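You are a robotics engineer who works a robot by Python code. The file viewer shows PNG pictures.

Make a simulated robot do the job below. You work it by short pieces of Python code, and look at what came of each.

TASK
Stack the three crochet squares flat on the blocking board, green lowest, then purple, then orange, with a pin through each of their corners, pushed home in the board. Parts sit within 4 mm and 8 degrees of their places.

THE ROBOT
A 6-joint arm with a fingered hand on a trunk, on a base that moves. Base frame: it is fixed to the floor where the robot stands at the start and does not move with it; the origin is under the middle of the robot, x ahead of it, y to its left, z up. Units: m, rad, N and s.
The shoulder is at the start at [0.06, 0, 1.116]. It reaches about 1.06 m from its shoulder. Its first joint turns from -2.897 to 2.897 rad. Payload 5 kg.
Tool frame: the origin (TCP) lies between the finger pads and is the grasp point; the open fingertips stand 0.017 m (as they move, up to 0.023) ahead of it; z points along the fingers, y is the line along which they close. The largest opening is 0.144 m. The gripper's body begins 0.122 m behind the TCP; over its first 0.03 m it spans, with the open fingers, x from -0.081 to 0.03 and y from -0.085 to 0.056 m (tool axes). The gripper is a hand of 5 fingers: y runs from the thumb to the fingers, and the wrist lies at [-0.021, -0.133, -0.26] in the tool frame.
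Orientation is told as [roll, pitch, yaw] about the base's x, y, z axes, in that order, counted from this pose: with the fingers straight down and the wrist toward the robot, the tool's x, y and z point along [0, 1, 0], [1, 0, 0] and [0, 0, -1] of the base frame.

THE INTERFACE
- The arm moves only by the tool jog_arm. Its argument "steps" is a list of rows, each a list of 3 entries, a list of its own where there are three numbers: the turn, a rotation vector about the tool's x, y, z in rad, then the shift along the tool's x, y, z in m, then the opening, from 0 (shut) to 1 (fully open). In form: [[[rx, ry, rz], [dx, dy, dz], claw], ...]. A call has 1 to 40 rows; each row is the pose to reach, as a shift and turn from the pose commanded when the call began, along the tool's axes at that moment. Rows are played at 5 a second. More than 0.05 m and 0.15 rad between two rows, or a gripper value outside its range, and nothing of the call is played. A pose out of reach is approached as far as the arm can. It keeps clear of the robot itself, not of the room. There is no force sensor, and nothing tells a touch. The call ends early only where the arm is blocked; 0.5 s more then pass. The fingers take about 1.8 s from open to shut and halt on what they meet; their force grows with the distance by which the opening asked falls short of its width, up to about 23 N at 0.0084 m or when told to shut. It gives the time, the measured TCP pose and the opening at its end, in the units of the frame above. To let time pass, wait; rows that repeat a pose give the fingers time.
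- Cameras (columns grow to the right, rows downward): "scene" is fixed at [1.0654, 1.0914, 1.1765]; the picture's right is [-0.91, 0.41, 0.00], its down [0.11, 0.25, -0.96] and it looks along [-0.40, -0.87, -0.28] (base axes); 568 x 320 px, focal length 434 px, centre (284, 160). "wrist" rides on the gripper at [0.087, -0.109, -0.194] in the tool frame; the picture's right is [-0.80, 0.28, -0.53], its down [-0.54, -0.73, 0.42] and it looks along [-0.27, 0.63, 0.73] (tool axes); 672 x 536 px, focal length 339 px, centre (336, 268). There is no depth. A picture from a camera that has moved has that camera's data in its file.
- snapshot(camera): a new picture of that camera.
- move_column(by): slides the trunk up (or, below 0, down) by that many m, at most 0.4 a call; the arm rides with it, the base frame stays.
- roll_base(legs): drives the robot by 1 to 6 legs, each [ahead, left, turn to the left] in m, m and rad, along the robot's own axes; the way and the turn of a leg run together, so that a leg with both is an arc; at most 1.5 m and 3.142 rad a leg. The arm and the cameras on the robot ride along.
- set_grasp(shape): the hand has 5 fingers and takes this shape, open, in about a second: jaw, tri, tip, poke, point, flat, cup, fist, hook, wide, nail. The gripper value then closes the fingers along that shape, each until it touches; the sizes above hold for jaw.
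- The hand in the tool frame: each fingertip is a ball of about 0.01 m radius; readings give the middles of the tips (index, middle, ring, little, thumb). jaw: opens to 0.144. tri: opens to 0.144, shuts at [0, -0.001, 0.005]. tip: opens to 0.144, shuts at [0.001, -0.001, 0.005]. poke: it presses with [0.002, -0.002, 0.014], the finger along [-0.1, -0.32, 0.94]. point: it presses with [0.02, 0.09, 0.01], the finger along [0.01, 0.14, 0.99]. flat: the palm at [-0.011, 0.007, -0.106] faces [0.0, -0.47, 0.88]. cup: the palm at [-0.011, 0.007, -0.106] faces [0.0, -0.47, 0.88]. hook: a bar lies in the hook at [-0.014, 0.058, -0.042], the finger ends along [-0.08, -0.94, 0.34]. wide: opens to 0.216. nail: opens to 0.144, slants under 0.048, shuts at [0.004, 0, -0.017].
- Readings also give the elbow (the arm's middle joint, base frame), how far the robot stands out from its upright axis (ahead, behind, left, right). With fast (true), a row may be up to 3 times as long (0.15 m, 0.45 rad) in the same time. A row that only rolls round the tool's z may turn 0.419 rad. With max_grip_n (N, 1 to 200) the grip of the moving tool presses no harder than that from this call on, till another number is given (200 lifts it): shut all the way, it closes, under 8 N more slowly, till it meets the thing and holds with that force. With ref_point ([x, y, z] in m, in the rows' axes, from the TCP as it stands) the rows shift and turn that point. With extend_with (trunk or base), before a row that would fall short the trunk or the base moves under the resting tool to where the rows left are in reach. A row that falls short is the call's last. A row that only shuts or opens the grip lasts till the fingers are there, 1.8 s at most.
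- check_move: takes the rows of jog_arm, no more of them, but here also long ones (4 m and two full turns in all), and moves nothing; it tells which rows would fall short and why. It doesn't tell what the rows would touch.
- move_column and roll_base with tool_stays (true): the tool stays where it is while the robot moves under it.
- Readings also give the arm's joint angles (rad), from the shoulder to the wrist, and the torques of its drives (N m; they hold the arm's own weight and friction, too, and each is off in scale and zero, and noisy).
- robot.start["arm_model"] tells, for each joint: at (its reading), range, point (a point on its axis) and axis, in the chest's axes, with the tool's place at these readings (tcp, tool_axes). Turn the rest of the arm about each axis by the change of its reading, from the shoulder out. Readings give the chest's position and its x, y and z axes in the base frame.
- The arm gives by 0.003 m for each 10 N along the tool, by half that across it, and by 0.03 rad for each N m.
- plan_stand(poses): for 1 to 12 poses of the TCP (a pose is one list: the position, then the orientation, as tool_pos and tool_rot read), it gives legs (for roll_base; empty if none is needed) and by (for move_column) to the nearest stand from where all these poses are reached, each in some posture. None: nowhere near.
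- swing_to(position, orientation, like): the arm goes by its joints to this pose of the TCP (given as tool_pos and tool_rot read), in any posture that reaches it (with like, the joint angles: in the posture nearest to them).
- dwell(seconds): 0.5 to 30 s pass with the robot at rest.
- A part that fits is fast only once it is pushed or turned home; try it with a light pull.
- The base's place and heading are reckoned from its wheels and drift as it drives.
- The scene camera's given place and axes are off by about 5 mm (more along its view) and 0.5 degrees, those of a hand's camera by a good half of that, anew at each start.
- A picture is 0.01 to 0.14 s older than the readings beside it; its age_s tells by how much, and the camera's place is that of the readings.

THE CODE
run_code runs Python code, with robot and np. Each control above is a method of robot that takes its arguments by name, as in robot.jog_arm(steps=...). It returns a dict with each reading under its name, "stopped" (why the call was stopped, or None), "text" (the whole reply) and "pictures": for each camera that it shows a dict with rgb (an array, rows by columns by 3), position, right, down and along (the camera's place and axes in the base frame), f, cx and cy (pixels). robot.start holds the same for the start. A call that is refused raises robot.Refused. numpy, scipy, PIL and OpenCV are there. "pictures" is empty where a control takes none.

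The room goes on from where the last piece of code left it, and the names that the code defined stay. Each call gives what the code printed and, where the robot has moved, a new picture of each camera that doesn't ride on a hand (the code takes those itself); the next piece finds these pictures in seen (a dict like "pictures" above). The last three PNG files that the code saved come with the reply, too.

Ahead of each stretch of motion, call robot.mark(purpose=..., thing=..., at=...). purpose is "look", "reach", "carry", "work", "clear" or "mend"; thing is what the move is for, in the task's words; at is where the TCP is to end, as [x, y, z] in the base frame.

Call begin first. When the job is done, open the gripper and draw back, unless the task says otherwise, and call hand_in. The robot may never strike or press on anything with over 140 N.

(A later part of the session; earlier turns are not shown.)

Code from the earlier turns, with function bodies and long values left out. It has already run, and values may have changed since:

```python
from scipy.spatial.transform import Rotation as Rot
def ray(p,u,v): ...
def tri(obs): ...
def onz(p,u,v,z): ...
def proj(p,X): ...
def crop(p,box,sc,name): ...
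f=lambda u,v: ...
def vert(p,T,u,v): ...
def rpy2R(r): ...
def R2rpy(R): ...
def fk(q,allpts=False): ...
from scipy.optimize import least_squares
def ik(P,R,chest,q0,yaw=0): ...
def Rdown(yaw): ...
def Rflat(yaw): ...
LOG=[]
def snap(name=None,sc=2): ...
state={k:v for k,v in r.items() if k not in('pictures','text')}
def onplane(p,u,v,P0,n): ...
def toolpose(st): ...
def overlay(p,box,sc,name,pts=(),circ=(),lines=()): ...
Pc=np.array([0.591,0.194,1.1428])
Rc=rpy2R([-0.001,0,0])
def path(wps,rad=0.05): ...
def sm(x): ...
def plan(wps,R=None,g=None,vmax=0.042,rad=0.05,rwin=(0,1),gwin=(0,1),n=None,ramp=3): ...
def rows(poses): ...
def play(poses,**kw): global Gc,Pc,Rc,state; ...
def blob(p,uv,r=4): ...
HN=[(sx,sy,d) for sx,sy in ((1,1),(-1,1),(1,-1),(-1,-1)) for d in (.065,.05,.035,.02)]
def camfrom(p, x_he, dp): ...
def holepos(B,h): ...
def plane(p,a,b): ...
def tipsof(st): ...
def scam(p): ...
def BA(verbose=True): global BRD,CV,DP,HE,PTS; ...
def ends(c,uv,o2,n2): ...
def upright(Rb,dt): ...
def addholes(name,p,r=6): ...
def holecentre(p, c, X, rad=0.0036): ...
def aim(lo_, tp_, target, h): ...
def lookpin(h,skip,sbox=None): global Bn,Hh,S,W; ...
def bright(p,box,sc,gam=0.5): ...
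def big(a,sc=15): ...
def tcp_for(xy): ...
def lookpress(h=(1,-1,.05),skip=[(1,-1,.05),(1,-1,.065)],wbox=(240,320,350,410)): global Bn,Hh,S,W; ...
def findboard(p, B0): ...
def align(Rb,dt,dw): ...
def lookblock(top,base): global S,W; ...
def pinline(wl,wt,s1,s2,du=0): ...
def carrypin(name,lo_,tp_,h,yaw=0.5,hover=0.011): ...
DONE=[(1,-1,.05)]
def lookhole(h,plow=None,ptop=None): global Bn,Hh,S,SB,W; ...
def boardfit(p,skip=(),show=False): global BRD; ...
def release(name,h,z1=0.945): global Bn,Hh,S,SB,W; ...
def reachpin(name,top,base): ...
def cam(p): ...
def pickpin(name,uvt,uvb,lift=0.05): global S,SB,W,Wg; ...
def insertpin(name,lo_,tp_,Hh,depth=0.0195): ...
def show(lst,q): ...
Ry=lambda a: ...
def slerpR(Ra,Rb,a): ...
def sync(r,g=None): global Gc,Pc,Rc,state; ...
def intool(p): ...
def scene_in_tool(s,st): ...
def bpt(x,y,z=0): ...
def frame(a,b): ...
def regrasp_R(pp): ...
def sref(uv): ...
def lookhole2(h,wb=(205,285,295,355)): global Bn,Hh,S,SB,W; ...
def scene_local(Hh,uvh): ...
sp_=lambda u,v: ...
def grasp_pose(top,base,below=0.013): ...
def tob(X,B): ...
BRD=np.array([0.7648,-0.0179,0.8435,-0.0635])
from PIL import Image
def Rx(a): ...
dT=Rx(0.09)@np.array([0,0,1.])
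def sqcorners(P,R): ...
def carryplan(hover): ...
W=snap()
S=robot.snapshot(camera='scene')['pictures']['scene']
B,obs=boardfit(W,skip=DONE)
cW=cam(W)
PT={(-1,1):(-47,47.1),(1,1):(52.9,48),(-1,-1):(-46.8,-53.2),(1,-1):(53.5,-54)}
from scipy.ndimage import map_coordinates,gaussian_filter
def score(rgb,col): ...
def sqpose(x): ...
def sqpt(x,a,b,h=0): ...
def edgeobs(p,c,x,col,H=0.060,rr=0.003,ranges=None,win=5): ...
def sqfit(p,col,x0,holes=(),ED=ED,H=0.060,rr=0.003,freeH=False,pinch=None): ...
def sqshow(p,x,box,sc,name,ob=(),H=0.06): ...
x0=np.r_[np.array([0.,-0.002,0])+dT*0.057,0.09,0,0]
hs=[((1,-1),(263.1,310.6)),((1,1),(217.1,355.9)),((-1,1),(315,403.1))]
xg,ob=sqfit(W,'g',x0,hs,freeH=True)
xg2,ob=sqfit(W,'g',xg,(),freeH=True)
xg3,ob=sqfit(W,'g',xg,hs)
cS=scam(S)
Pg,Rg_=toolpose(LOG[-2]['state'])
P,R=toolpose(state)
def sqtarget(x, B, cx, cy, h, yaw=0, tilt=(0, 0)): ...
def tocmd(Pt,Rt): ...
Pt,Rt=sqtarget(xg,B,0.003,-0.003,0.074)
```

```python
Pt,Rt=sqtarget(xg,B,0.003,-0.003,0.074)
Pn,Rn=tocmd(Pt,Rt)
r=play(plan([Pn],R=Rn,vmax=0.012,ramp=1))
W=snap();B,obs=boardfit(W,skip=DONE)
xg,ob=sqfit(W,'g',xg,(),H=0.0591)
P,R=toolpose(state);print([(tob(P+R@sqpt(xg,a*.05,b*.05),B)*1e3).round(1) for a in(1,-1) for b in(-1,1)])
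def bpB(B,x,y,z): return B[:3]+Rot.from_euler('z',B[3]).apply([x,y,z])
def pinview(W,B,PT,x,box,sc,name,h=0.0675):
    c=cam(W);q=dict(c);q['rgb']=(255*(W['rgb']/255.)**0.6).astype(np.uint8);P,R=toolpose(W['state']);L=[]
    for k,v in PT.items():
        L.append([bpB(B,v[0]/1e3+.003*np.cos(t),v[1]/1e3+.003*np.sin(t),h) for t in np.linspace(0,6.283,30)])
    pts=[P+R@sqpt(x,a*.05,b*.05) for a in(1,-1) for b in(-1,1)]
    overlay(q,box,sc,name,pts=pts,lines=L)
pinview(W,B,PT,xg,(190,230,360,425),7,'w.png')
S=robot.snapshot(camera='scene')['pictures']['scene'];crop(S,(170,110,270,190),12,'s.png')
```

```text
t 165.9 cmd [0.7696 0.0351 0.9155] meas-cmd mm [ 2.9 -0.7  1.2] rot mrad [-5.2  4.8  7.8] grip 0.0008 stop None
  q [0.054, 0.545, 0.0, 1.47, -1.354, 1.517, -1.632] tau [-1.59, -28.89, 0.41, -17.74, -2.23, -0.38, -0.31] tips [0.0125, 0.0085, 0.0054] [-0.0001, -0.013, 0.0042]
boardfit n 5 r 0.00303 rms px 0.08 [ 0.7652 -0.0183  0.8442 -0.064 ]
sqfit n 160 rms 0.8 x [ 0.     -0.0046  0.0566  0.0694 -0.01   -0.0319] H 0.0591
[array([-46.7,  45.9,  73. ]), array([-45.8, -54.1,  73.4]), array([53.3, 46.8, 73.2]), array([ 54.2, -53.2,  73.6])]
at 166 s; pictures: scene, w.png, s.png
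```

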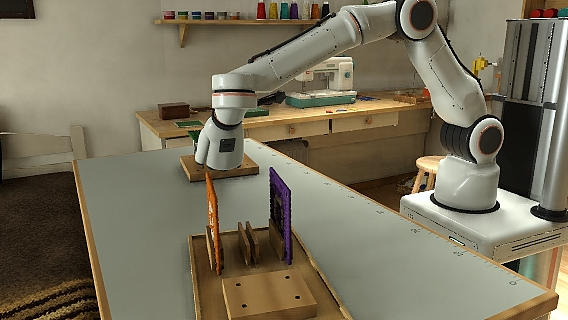

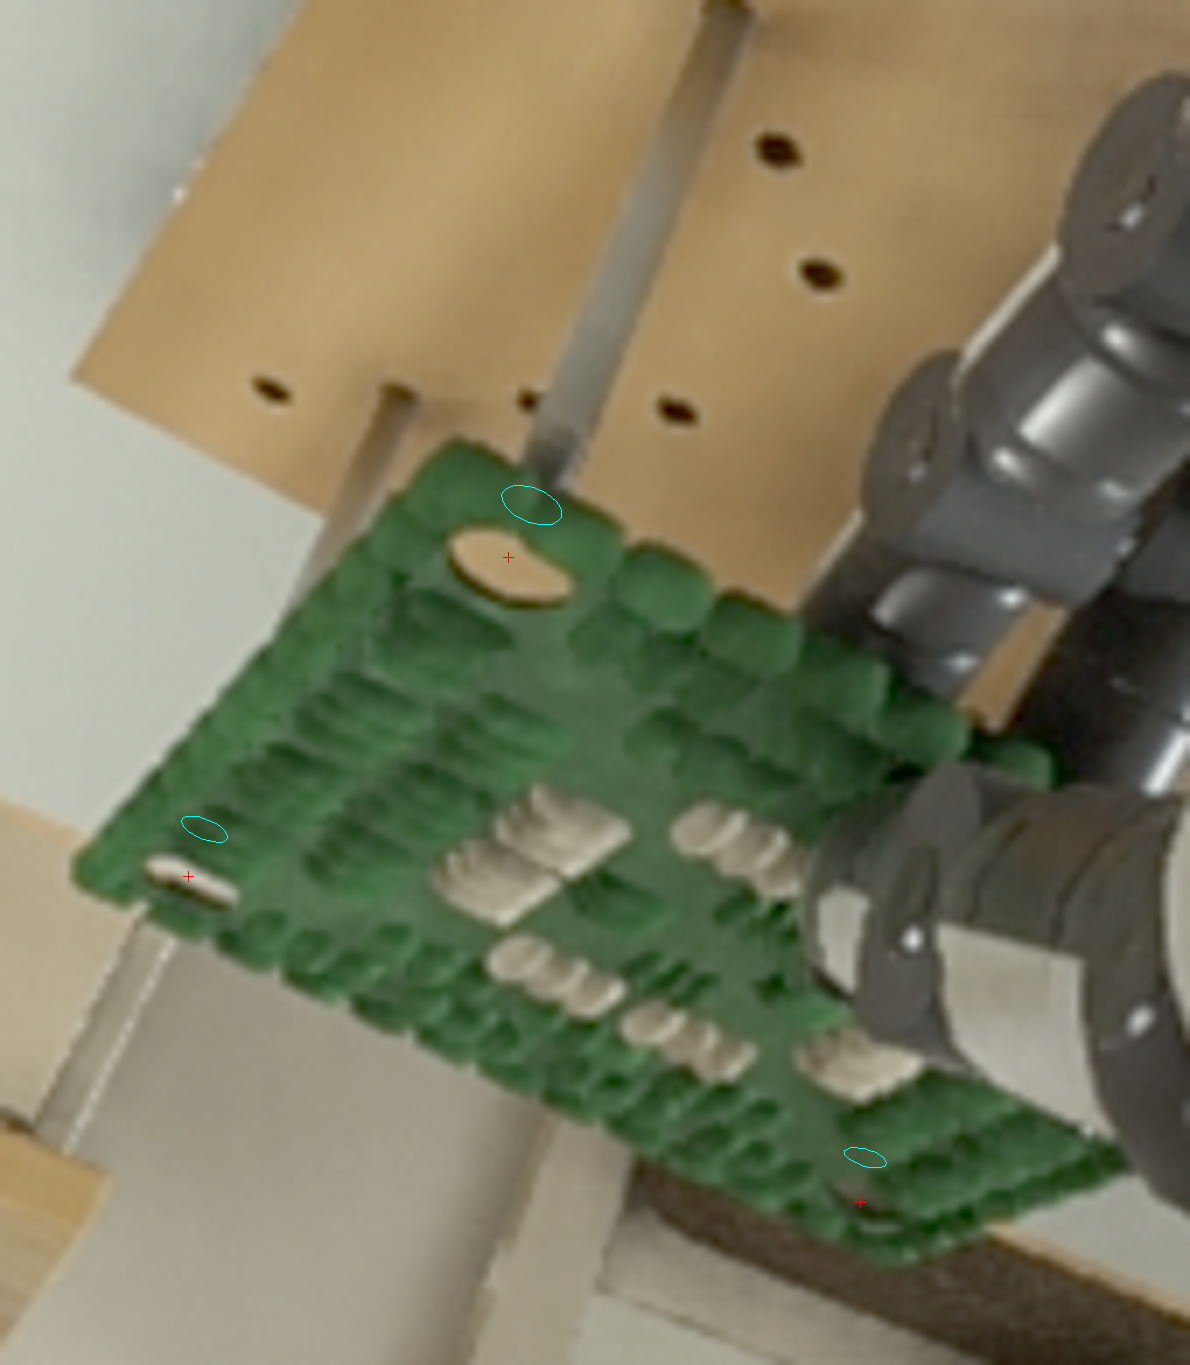

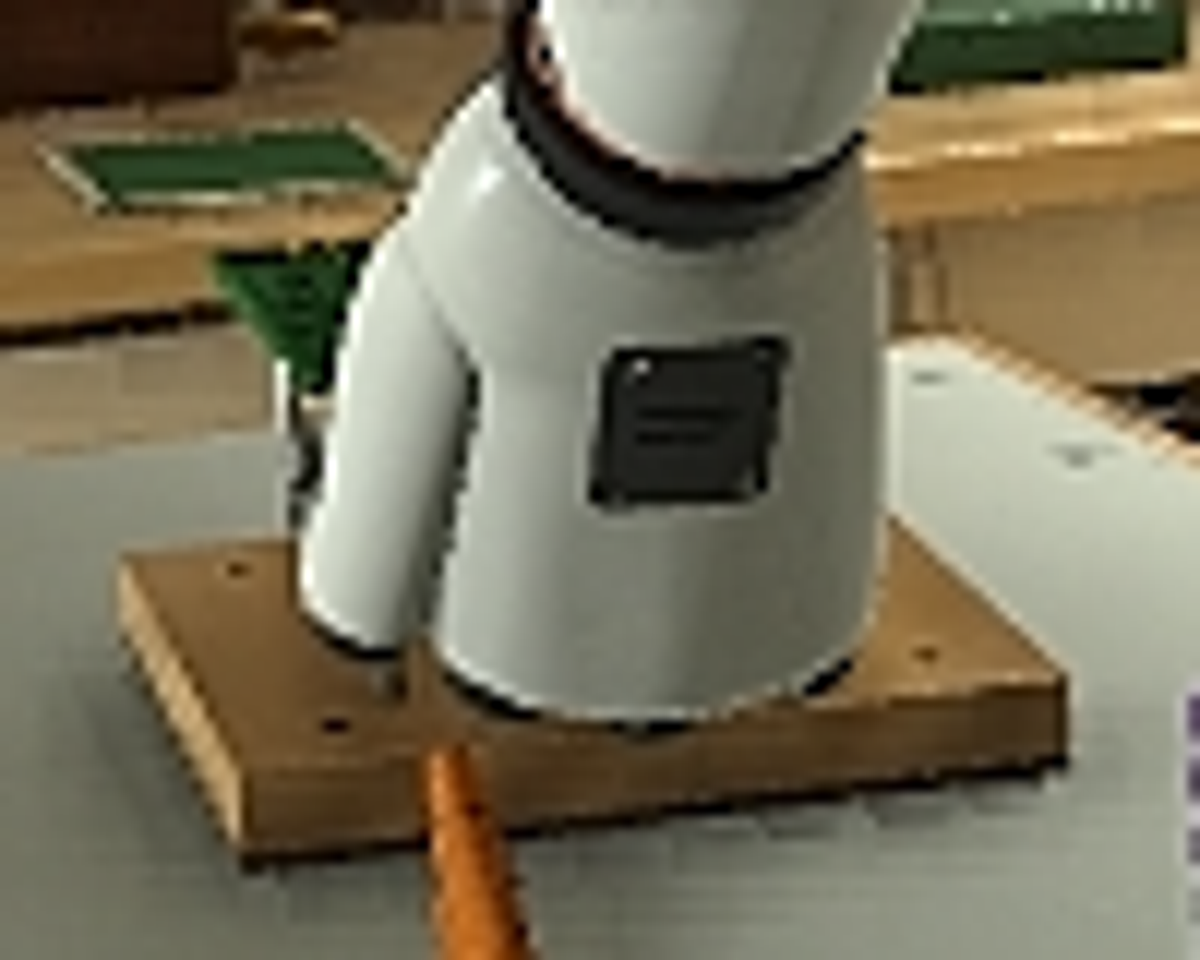

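```python
Pt,Rt=sqtarget(xg,B,0.0028,-0.0028,0.060,tilt=(0.05,0))
Pn,Rn=tocmd(Pt,Rt)
r=play(plan([Pn],R=Rn,vmax=0.005,ramp=1))
W=snap();B,obs=boardfit(W,skip=DONE)
xg,ob=sqfit(W,'g',xg,(),H=0.0591)
P,R=toolpose(state);print([(tob(P+R@sqpt(xg,a*.05,b*.05),B)*1e3).round(1) for a in(1,-1) for b in(-1,1)])
pinview(W,B,PT,xg,(190,230,360,425),7,'w.png')
S=robot.snapshot(camera='scene')['pictures']['scene'];crop(S,(170,110,270,190),12,'s.png')
```

```text
t 167.2 cmd [0.7692 0.0359 0.9052] meas-cmd mm [1.  1.2 0.4] rot mrad [-6.3  0.3 -1.2] grip 0.0006 stop None
  q [0.066, 0.55, 0.0, 1.456, -1.295, 1.503, -1.644] tau [-1.94, -29.06, 0.53, -17.93, -2.12, -0.27, -0.23] tips [0.0125, 0.0085, 0.0054] [-0.0001, -0.013, 0.0042]
boardfit n 5 r 0.00303 rms px 0.07 [ 0.7633 -0.0172  0.8433 -0.0677]
sqfit n 155 rms 0.65 x [-0.0003 -0.0046  0.0563  0.0696 -0.0188 -0.0272] H 0.0591
[array([-47.6,  48. ,  62.1]), array([-47.2, -51.8,  57.3]), array([52.4, 48.3, 63.1]), array([ 52.8, -51.6,  58.2])]
at 167 s; pictures: scene, w.png, s.png
```

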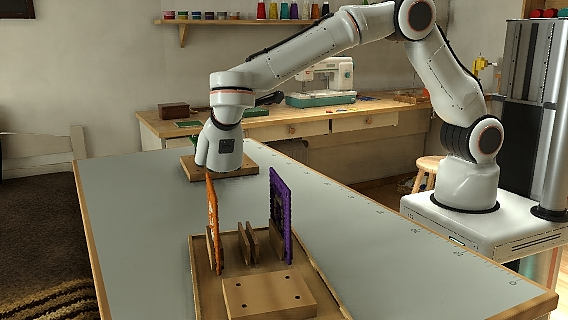

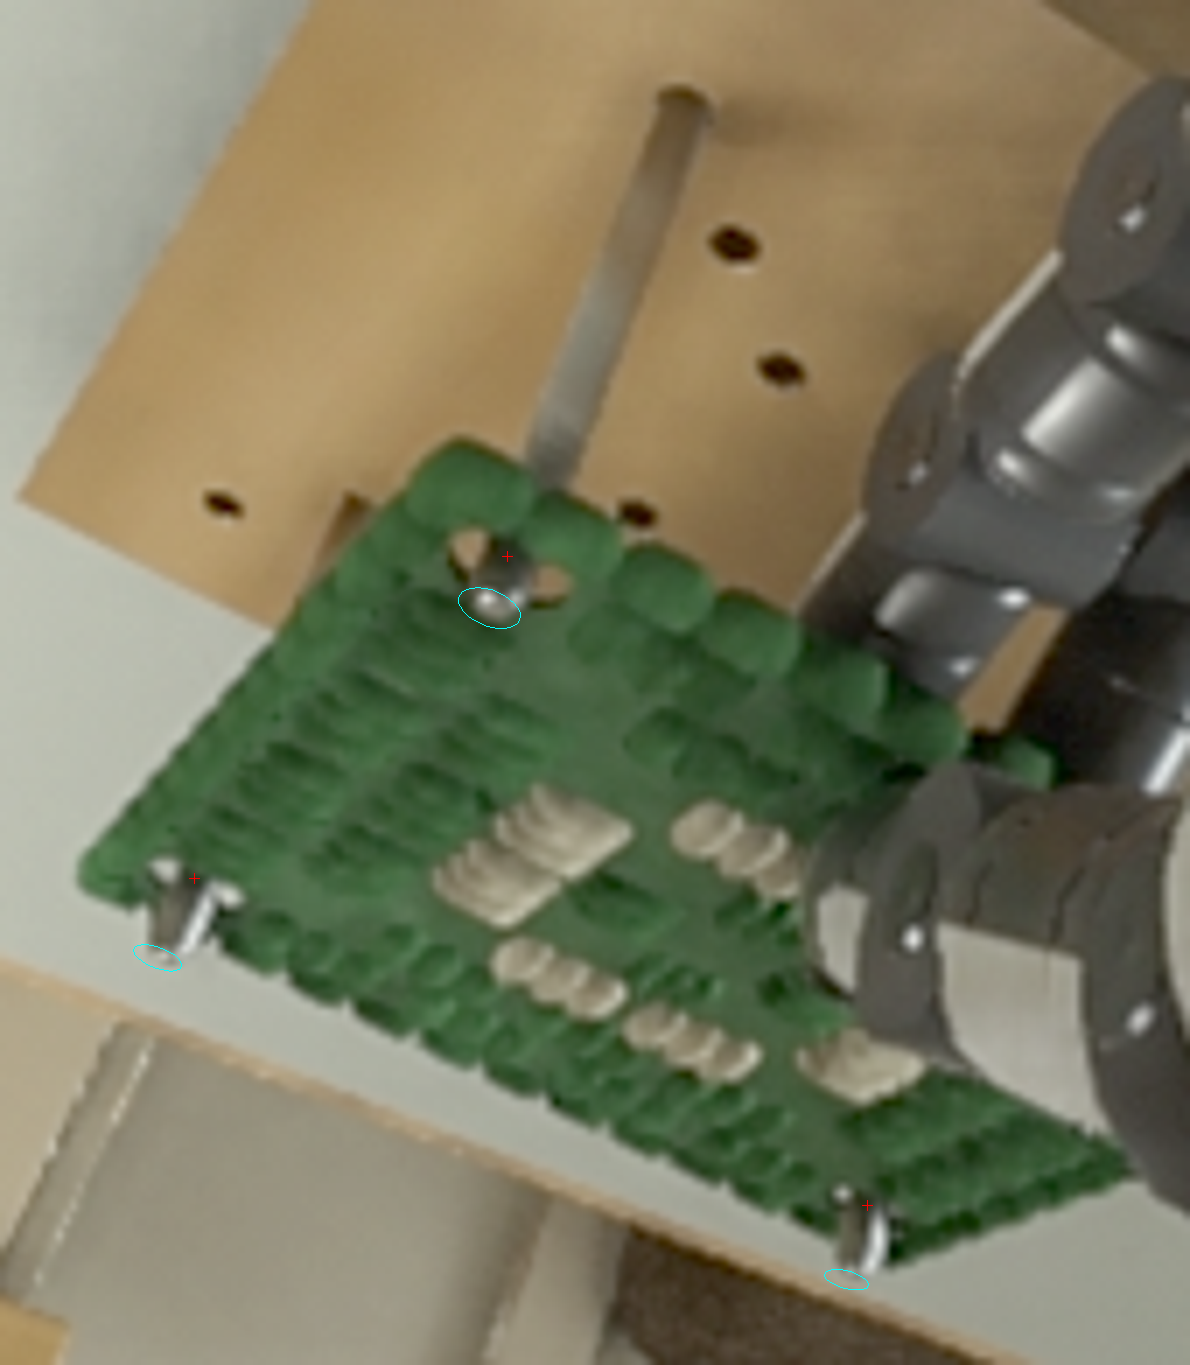

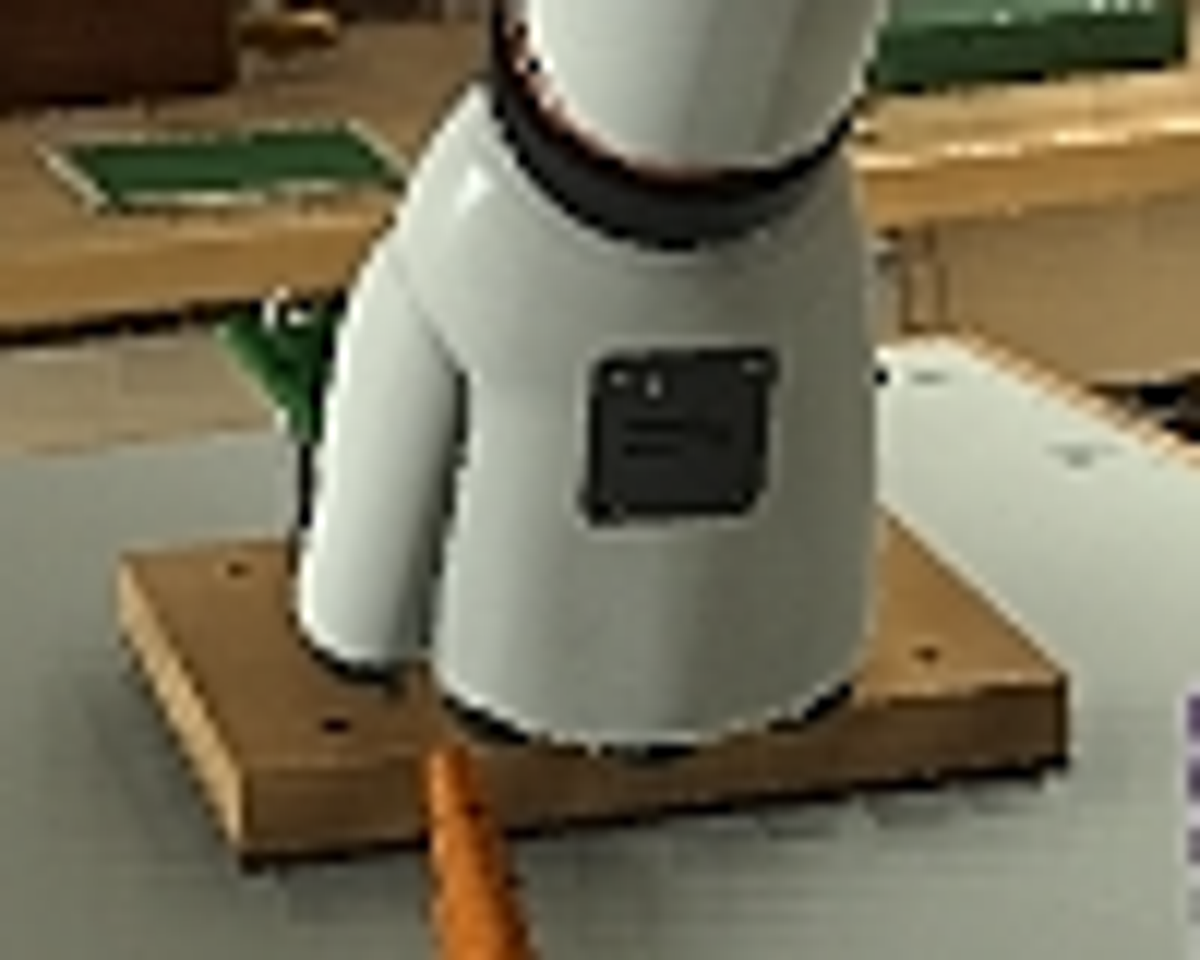

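```python
Pt,Rt=sqtarget(xg,B,0.0008,-0.0015,0.0395,tilt=(0.25,0))
Pn,Rn=tocmd(Pt,Rt)
ps=plan([Pn],R=Rn,n=5,ramp=1);print(robot.check_move(steps=rows(ps))['text'])
r=play(ps)
W=snap()
P,R=toolpose(state);print([(tob(P+R@sqpt(xg,a*.05,b*.05),B)*1e3).round(1) for a in(1,-1) for b in(-1,1)])
pinview(W,B,PT,xg,(190,230,360,425),7,'w.png')
```

```text
every row is in reach
fingertips at the last pose, as now bent (base frame): [[0.756, 0.033, 0.885], [0.782, 0.032, 0.885], [0.811, 0.118, 0.932], [0.829, 0.122, 0.937], [0.768, 0.027, 0.907]]
t 168.5 cmd [0.7675 0.0347 0.8958] meas-cmd mm [ 1.7 -0.2  0.7] rot mrad [-1.7  2.7  4.6] grip 0.0006 stop None
  q [0.133, 0.522, 0.0, 1.408, -1.063, 1.468, -1.808] tau [-1.28, -28.25, 0.69, -18.45, -1.87, -0.43, -0.19] tips [0.0125, 0.0085, 0.0054] [-0.0001, -0.013, 0.0042]
[array([-48.4,  45.3,  52.3]), array([-47.9, -51.5,  27.1]), array([51.6, 45.9, 52.1]), array([ 52.1, -50.9,  26.9])]
at 169 s; pictures: scene, w.png
```

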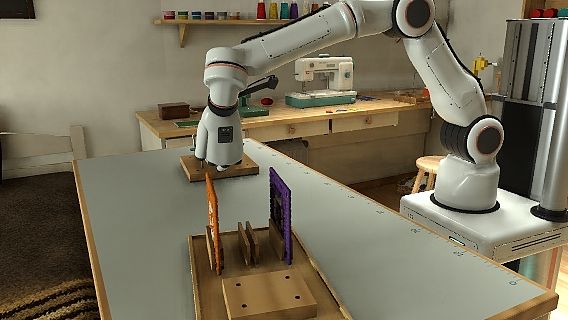

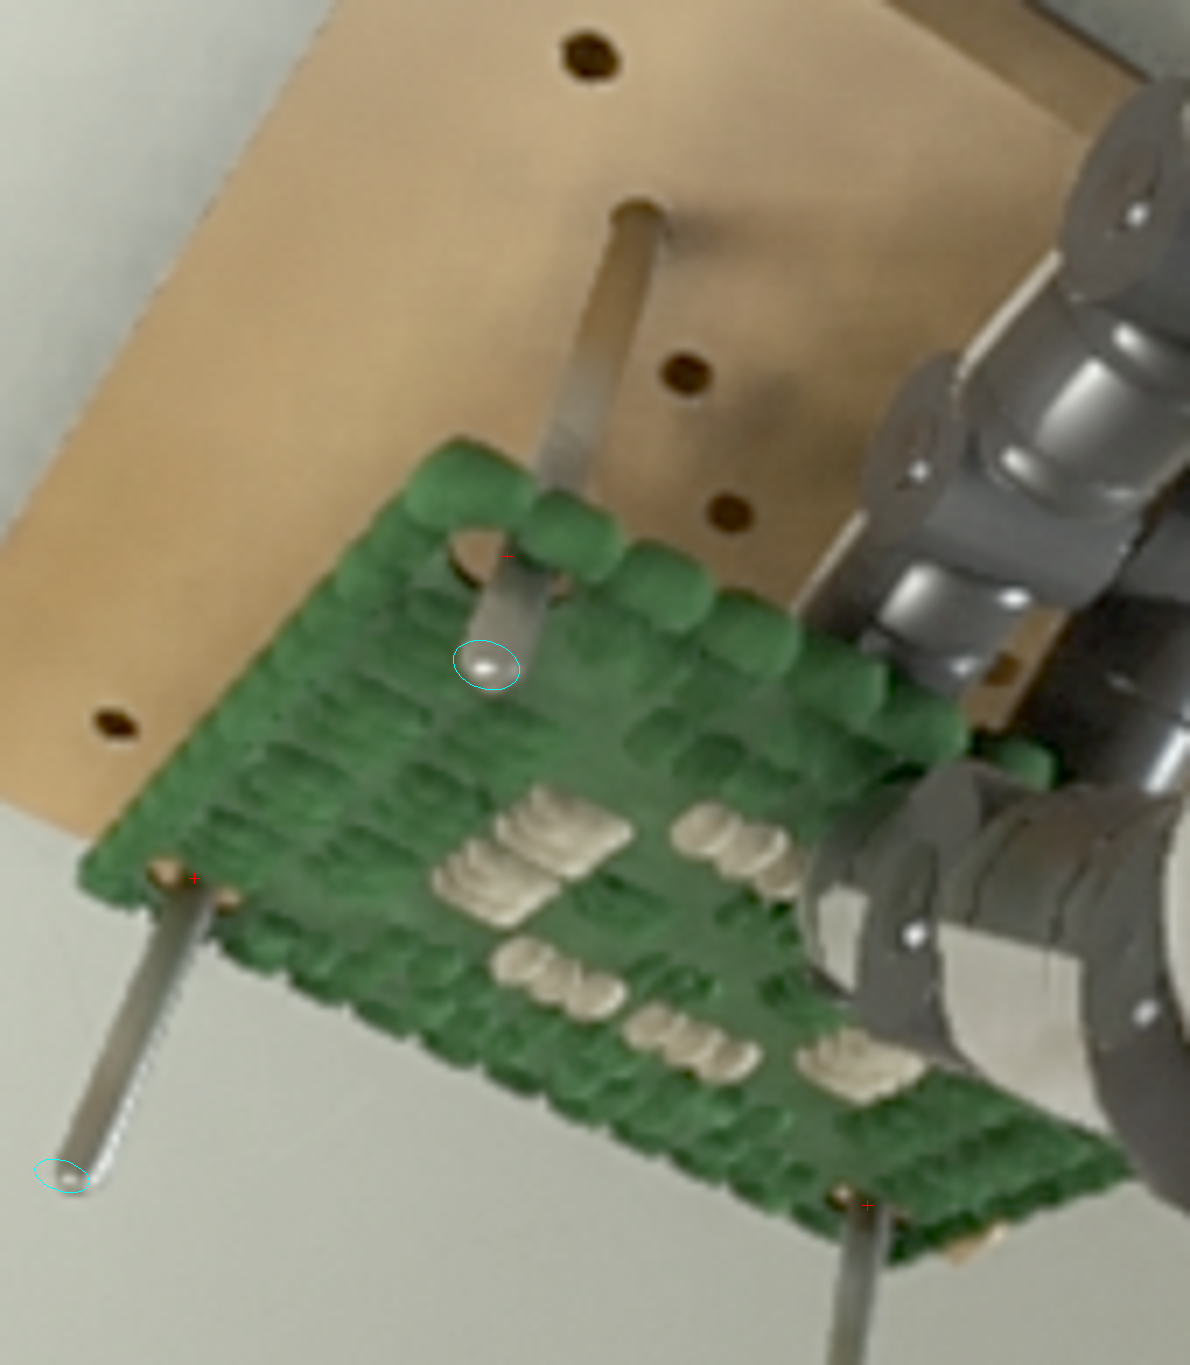

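```python
yb=Rot.from_euler('z',BRD[3]).apply([0,1.,0])
def letgo():
    e=Pc+yb*0.05+[0,0,0.006]
    ps=[(Pc.copy(),Rc,0.11)]+[(P_,R_,0.11) for P_,R_,g in plan([e],n=4,ramp=2)]
    return e,ps
e,ps=letgo()
robot.mark(purpose='clear',thing='green square',at=e.tolist())
r=play(ps)
W=snap();S=robot.snapshot(camera='scene')['pictures']['scene']
Image.fromarray(bright(W,(170,160,430,420),5,0.7)).save('w.png');crop(S,(170,110,270,190),12,'s.png')
```

```text
t 170.7 cmd [0.7707 0.0846 0.9018] meas-cmd mm [2.1 0.9 0.8] rot mrad [-2.8  1.9  9.4] grip 0.0153 stop None
  q [0.051, 0.513, 0.0, 1.403, -1.08, 1.538, -1.778] tau [-0.93, -27.63, 0.33, -18.65, -1.64, -0.28, -0.26] tips [0.0124, 0.0173, 0.0054] [0.0006, -0.0188, 0.0049]
at 171 s; pictures: scene, w.png, s.png
```

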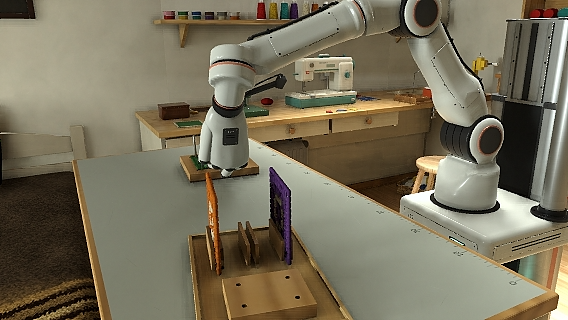

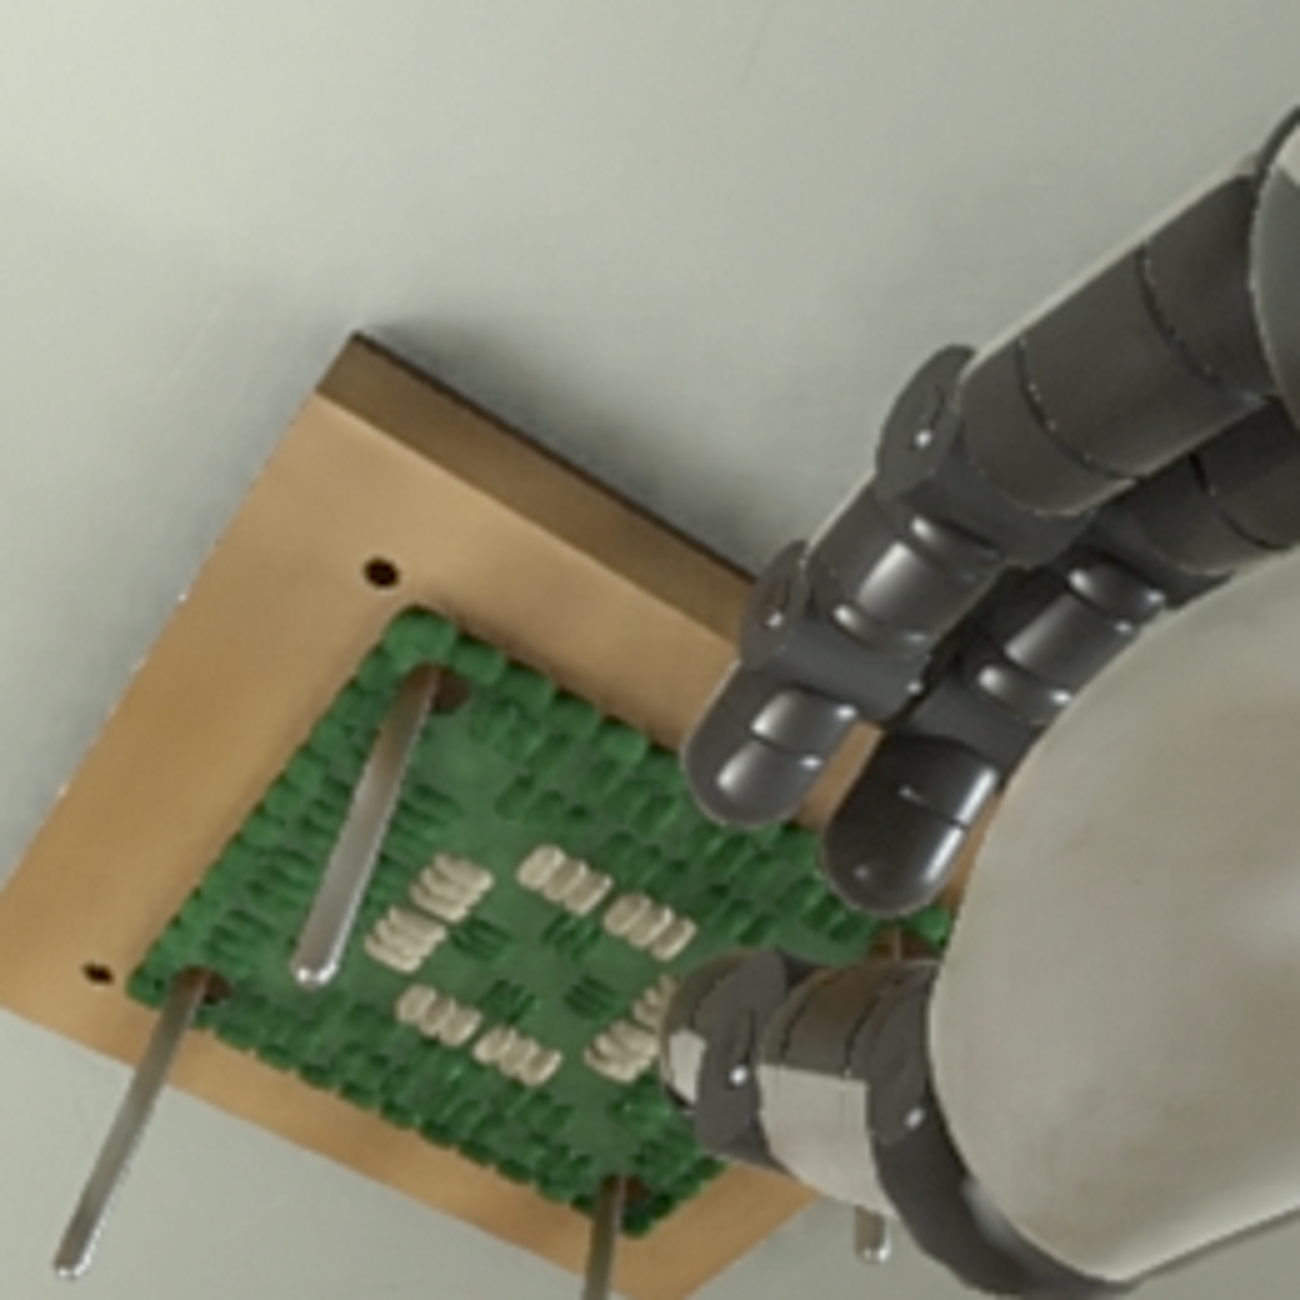

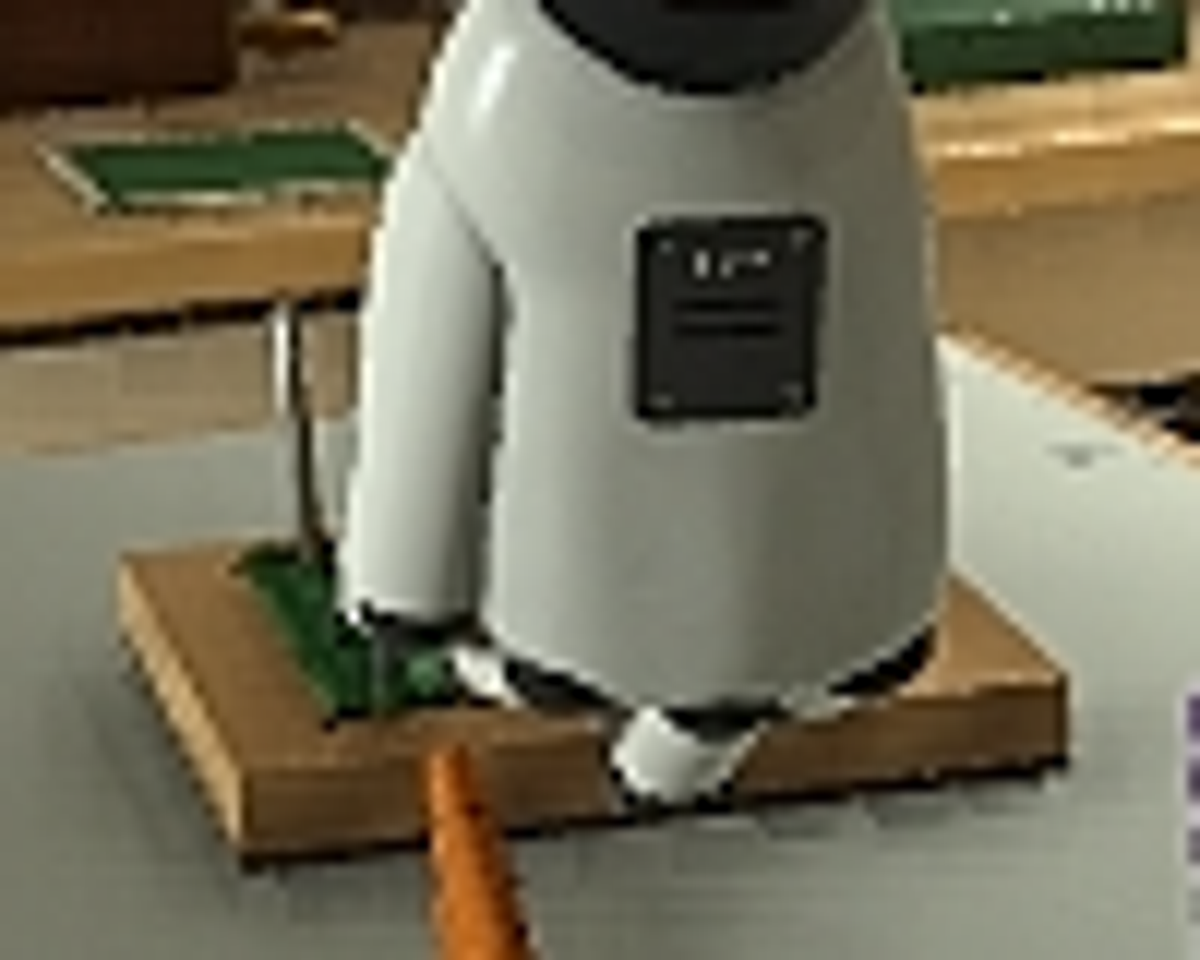

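```python
print(HN)
cW=cam(W)
for n_,(u,v) in {'h-+':(380,573),'h--':(97,972),'c-+':(317,391)}.items():
    X=onz(cW,170+u/5,160+v/5,BRD[2]);print(n_,(tob(X,BRD)*1e3).round(1))
Image.fromarray(bright(W,(160,210,380,450),6,0.7)).save('w.png')
```

```text
[(1, 1, 0.065), (1, 1, 0.05), (1, 1, 0.035), (1, 1, 0.02), (-1, 1, 0.065), (-1, 1, 0.05), (-1, 1, 0.035), (-1, 1, 0.02), (1, -1, 0.065), (1, -1, 0.05), (1, -1, 0.035), (1, -1, 0.02), (-1, -1, 0.065), (-1, -1, 0.05), (-1, -1, 0.035), (-1, -1, 0.02)]
h-+ [-65.9  66.4   0. ]
h-- [-66.  -62.9   0. ]
c-+ [-89.9  91.7   0. ]
at 171 s; pictures: w.png
```

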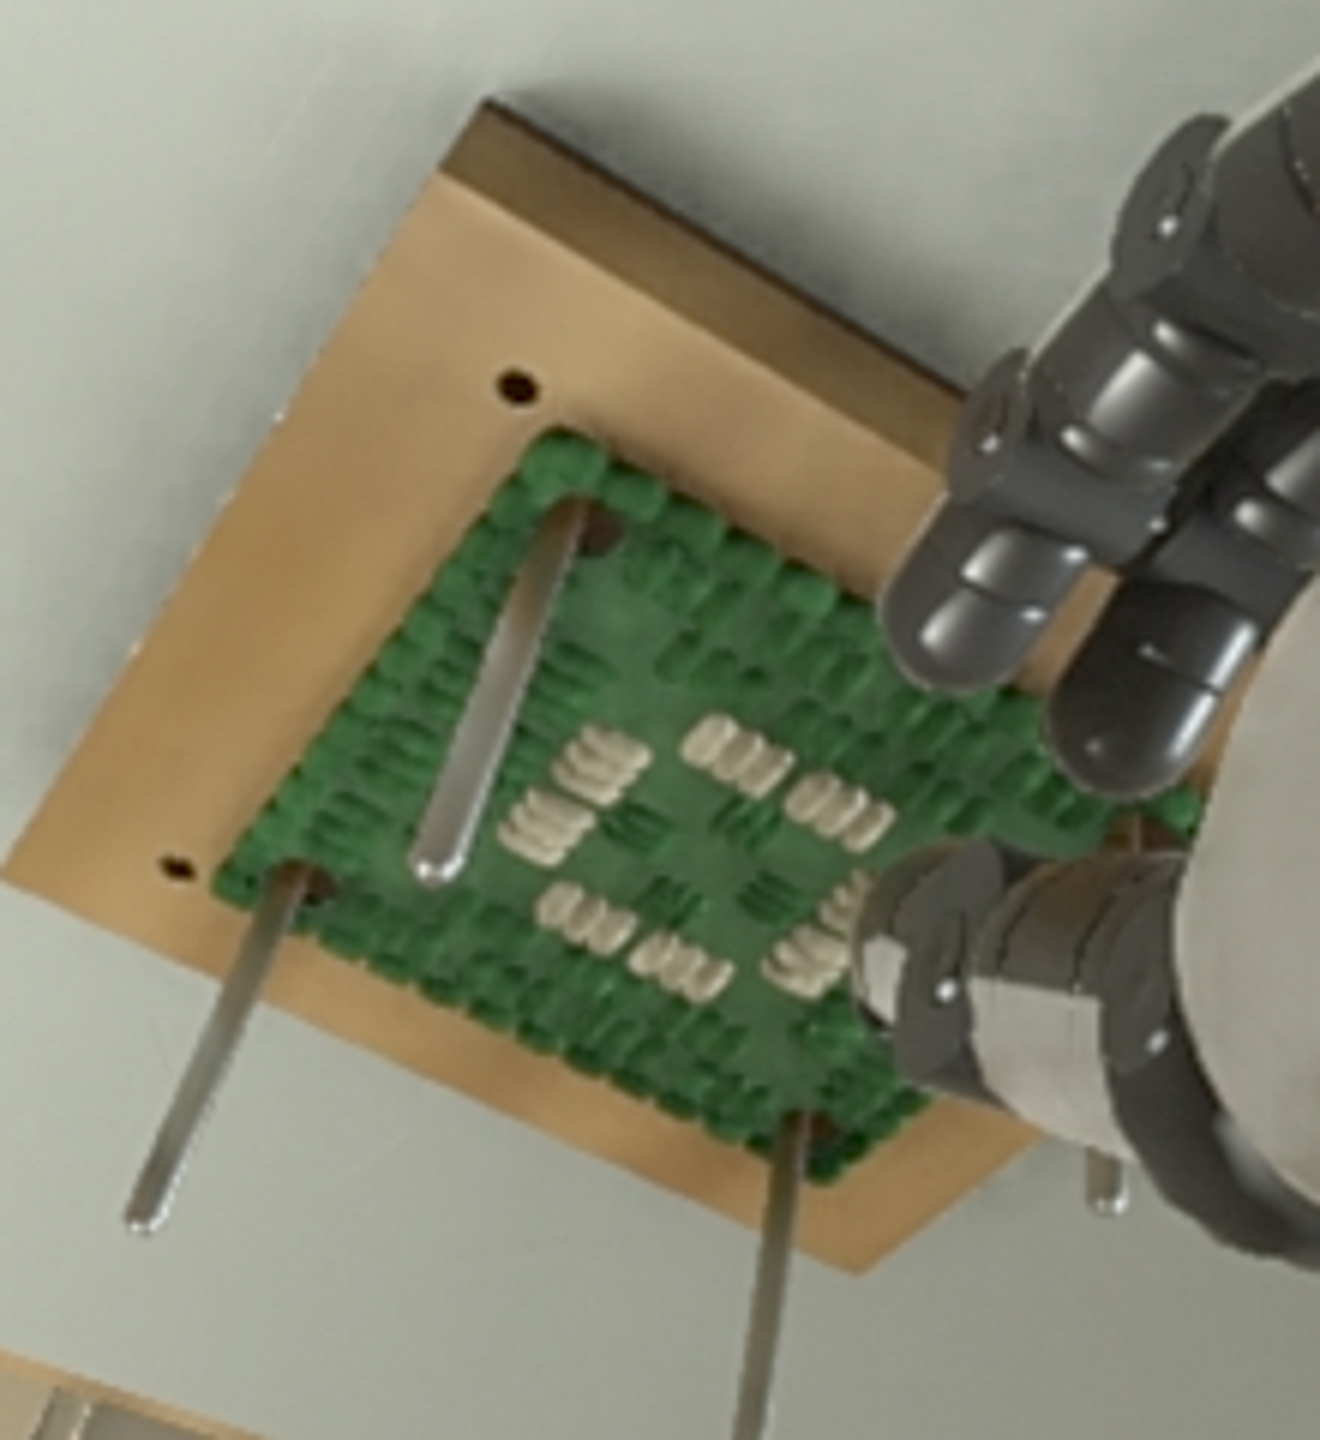

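```python
def hidden(p,uv,mg=4):
    # hand mask: dark or grey pixels handled by the colour test; here only picture bounds
    return not(mg<uv[0]<672-mg and mg<uv[1]<536-mg)
def wood(I): return (I[...,0]-I[...,2])/(I.sum(-1)+10)
def boardfit2(p,B0=None,HW=0.09,verbose=True,zsig=0.001):
    c=cam(p);B=np.array(BRD if B0 is None else B0,float);lum=p['rgb'].astype(float)
    sides={'L':lambda t,h:(-h,t),'F':lambda t,h:(t,-h),'R':lambda t,h:(h,t),'N':lambda t,h:(t,h)}
    hob=[]
    for h in HN:
        if h[2]!=0.065: continue
        X=holepos(B,h);uv=proj(c,X)
        if hidden(p,uv,12): continue
        best=None
        for dx in(-.002,0,.002):
            for dy in(-.002,0,.002):
                Y,r_=holecentre(p,c,X+[dx,dy,0])
                if Y is not None and 0.0026<r_<0.0038 and np.linalg.norm(Y-X)<0.004: best=Y
        if best is not None: hob.append((h,proj(c,best)))
    for win in(6,4):
        ob=[];cl=tob(c['position'],B)
        for k,f in sides.items():
            nrm=np.array(f(0,1.0))
            if cl[:2]@nrm>HW: continue   # side face visible: skip
            for t in np.arange(-.084,.085,.004):
                u=proj(c,bpB(B,*f(t,HW),0));u2=proj(c,bpB(B,*f(t+.002,HW),0));tt=(u2-u)/np.linalg.norm(u2-u);nn=np.array([-tt[1],tt[0]])
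                if nn@(proj(c,bpB(B,*f(t,HW+.002),0))-u)<0: nn=-nn
                if hidden(p,u,8): continue
                s=np.arange(-win,win,.1);I=np.array([map_coordinates(lum[...,j],[u[1]+s*nn[1]-.5,u[0]+s*nn[0]-.5],order=3) for j in range(3)]).T
                a,b=I[:8].mean(0),I[-8:].mean(0)
                if wood(a)<0.13 or abs(wood(b))>0.06 or b.sum()<300: continue
                al=(I[:,2]-a[2])/(b[2]-a[2]);ob.append((k,u+s[np.argmin(abs(al-.5))]*nn))
        def F(z):
            B_=z[:4];res=[]
            for k,uv in ob:
                A=proj(c,bpB(B_,*sides[k](-.05,z[4]),0));A2=proj(c,bpB(B_,*sides[k](.05,z[4]),0));t=(A2-A)/np.linalg.norm(A2-A);res.append((t[0]*(uv-A)[1]-t[1]*(uv-A)[0])/0.6)
            for h,uv in hob: res+=list((proj(c,holepos(B_,h))-uv)/0.15)
            return np.r_[res,(B_-BRD)/[.005,.005,zsig,.02],(z[4]-0.09)/0.001]
        r=least_squares(F,np.r_[B,HW],x_scale=1e-3,loss='soft_l1');B=r.x[:4];HW=r.x[4]
    if verbose: print('boardfit2 holes',len(hob),'edge',{k:sum(o[0]==k for o in ob) for k in sides},'rms',np.sqrt((r.fun**2).mean()).round(2),r.x.round(4))
    return B
def flatfit(p,B,col,h,x0=(0,0,0),H=0.0591,rr=0.003,sides='LFRN'):
    c=cam(p);z=np.array(x0,float)
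    def X6(z):
        Rs=Rot.from_euler('z',B[3]+z[2]).as_matrix()@np.array([[-1,0,0],[0,0,-1],[0,-1,0]]).T
        return np.r_[bpB(B,z[0],z[1],h),Rot.from_matrix(Rs).as_rotvec()]
    E={'N':(lambda t,H:(t,-H),(-0.055,0.056)),'L':(lambda t,H:(H,t),(-0.055,0.056)),'F':(lambda t,H:(t,H),(-0.055,0.056)),'R':(lambda t,H:(-H,t),(-0.055,0.056))}
    E={k:v for k,v in E.items() if k in sides}
    for win in(7,5,4):
        ob=edgeobs(p,c,X6(z),col,H,rr,E,win)
        def f(z):
            x=X6(z);res=[]
            for name,uv in ob:
                o,d=ray(c,*uv);A=sqpt(x,*E[name][0](0,H));e=sqpt(x,*E[name][0](1,H))-A;m=np.cross(d,e);m/=np.linalg.norm(m)
                if m@(A-sqpt(x,0,0))<0:m=-m
                res.append((m@(o-A)-rr)*1e3/0.5)
            return np.array(res)
        r=least_squares(f,z,loss='cauchy',x_scale=[1e-3,1e-3,1e-2]);z=r.x
    print('flatfit',col,'h',h,'offset mm',(z[:2]*1e3).round(1),'yaw deg',np.degrees(z[2]).round(1),{k:(sum(o[0]==k for o in ob),np.median([f_ for f_,o in zip(r.fun,ob) if o[0]==k]).round(1)) for k in E if any(o[0]==k for o in ob)})
    return z,X6(z),ob
B=boardfit2(W)
for h in(0.002,0.003): z,x6,ob=flatfit(W,B,'g',h)
q=dict(cW);q['rgb']=(255*(W['rgb']/255.)**0.7).astype(np.uint8)
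L=[[bpB(B,a*.09,b*.09,0) for a,b in((1,1),(1,-1),(-1,-1),(-1,1),(1,1))]]+[[sqpt(x6,a*.05+.006*np.cos(t),b*.05+.006*np.sin(t)) for t in np.linspace(0,6.283,30)] for a in(1,-1) for b in(1,-1)]
overlay(q,(160,230,380,470),6,'w.png',lines=L,pts=[(lambda o,d:o+d*0.3)(*ray(cW,*uv)) for n_,uv in ob]+[bpB(B,a*.05,b*.05,0) for a in(1,-1) for b in(1,-1)])
```

```text
boardfit2 holes 3 edge {'L': 43, 'F': 40, 'R': 15, 'N': 0} rms 0.65 [ 0.7644 -0.0168  0.8427 -0.0602  0.0898]
flatfit g h 0.002 offset mm [ 2.5 -0.4] yaw deg -0.4 {'N': (42, np.float64(3.3)), 'L': (56, np.float64(0.1)), 'F': (52, np.float64(0.4)), 'R': (16, np.float64(3.3))}
flatfit g h 0.003 offset mm [2.4 1.3] yaw deg -0.5 {'N': (40, np.float64(2.0)), 'L': (56, np.float64(0.1)), 'F': (52, np.float64(0.8)), 'R': (15, np.float64(2.6))}
at 171 s; pictures: w.png
```

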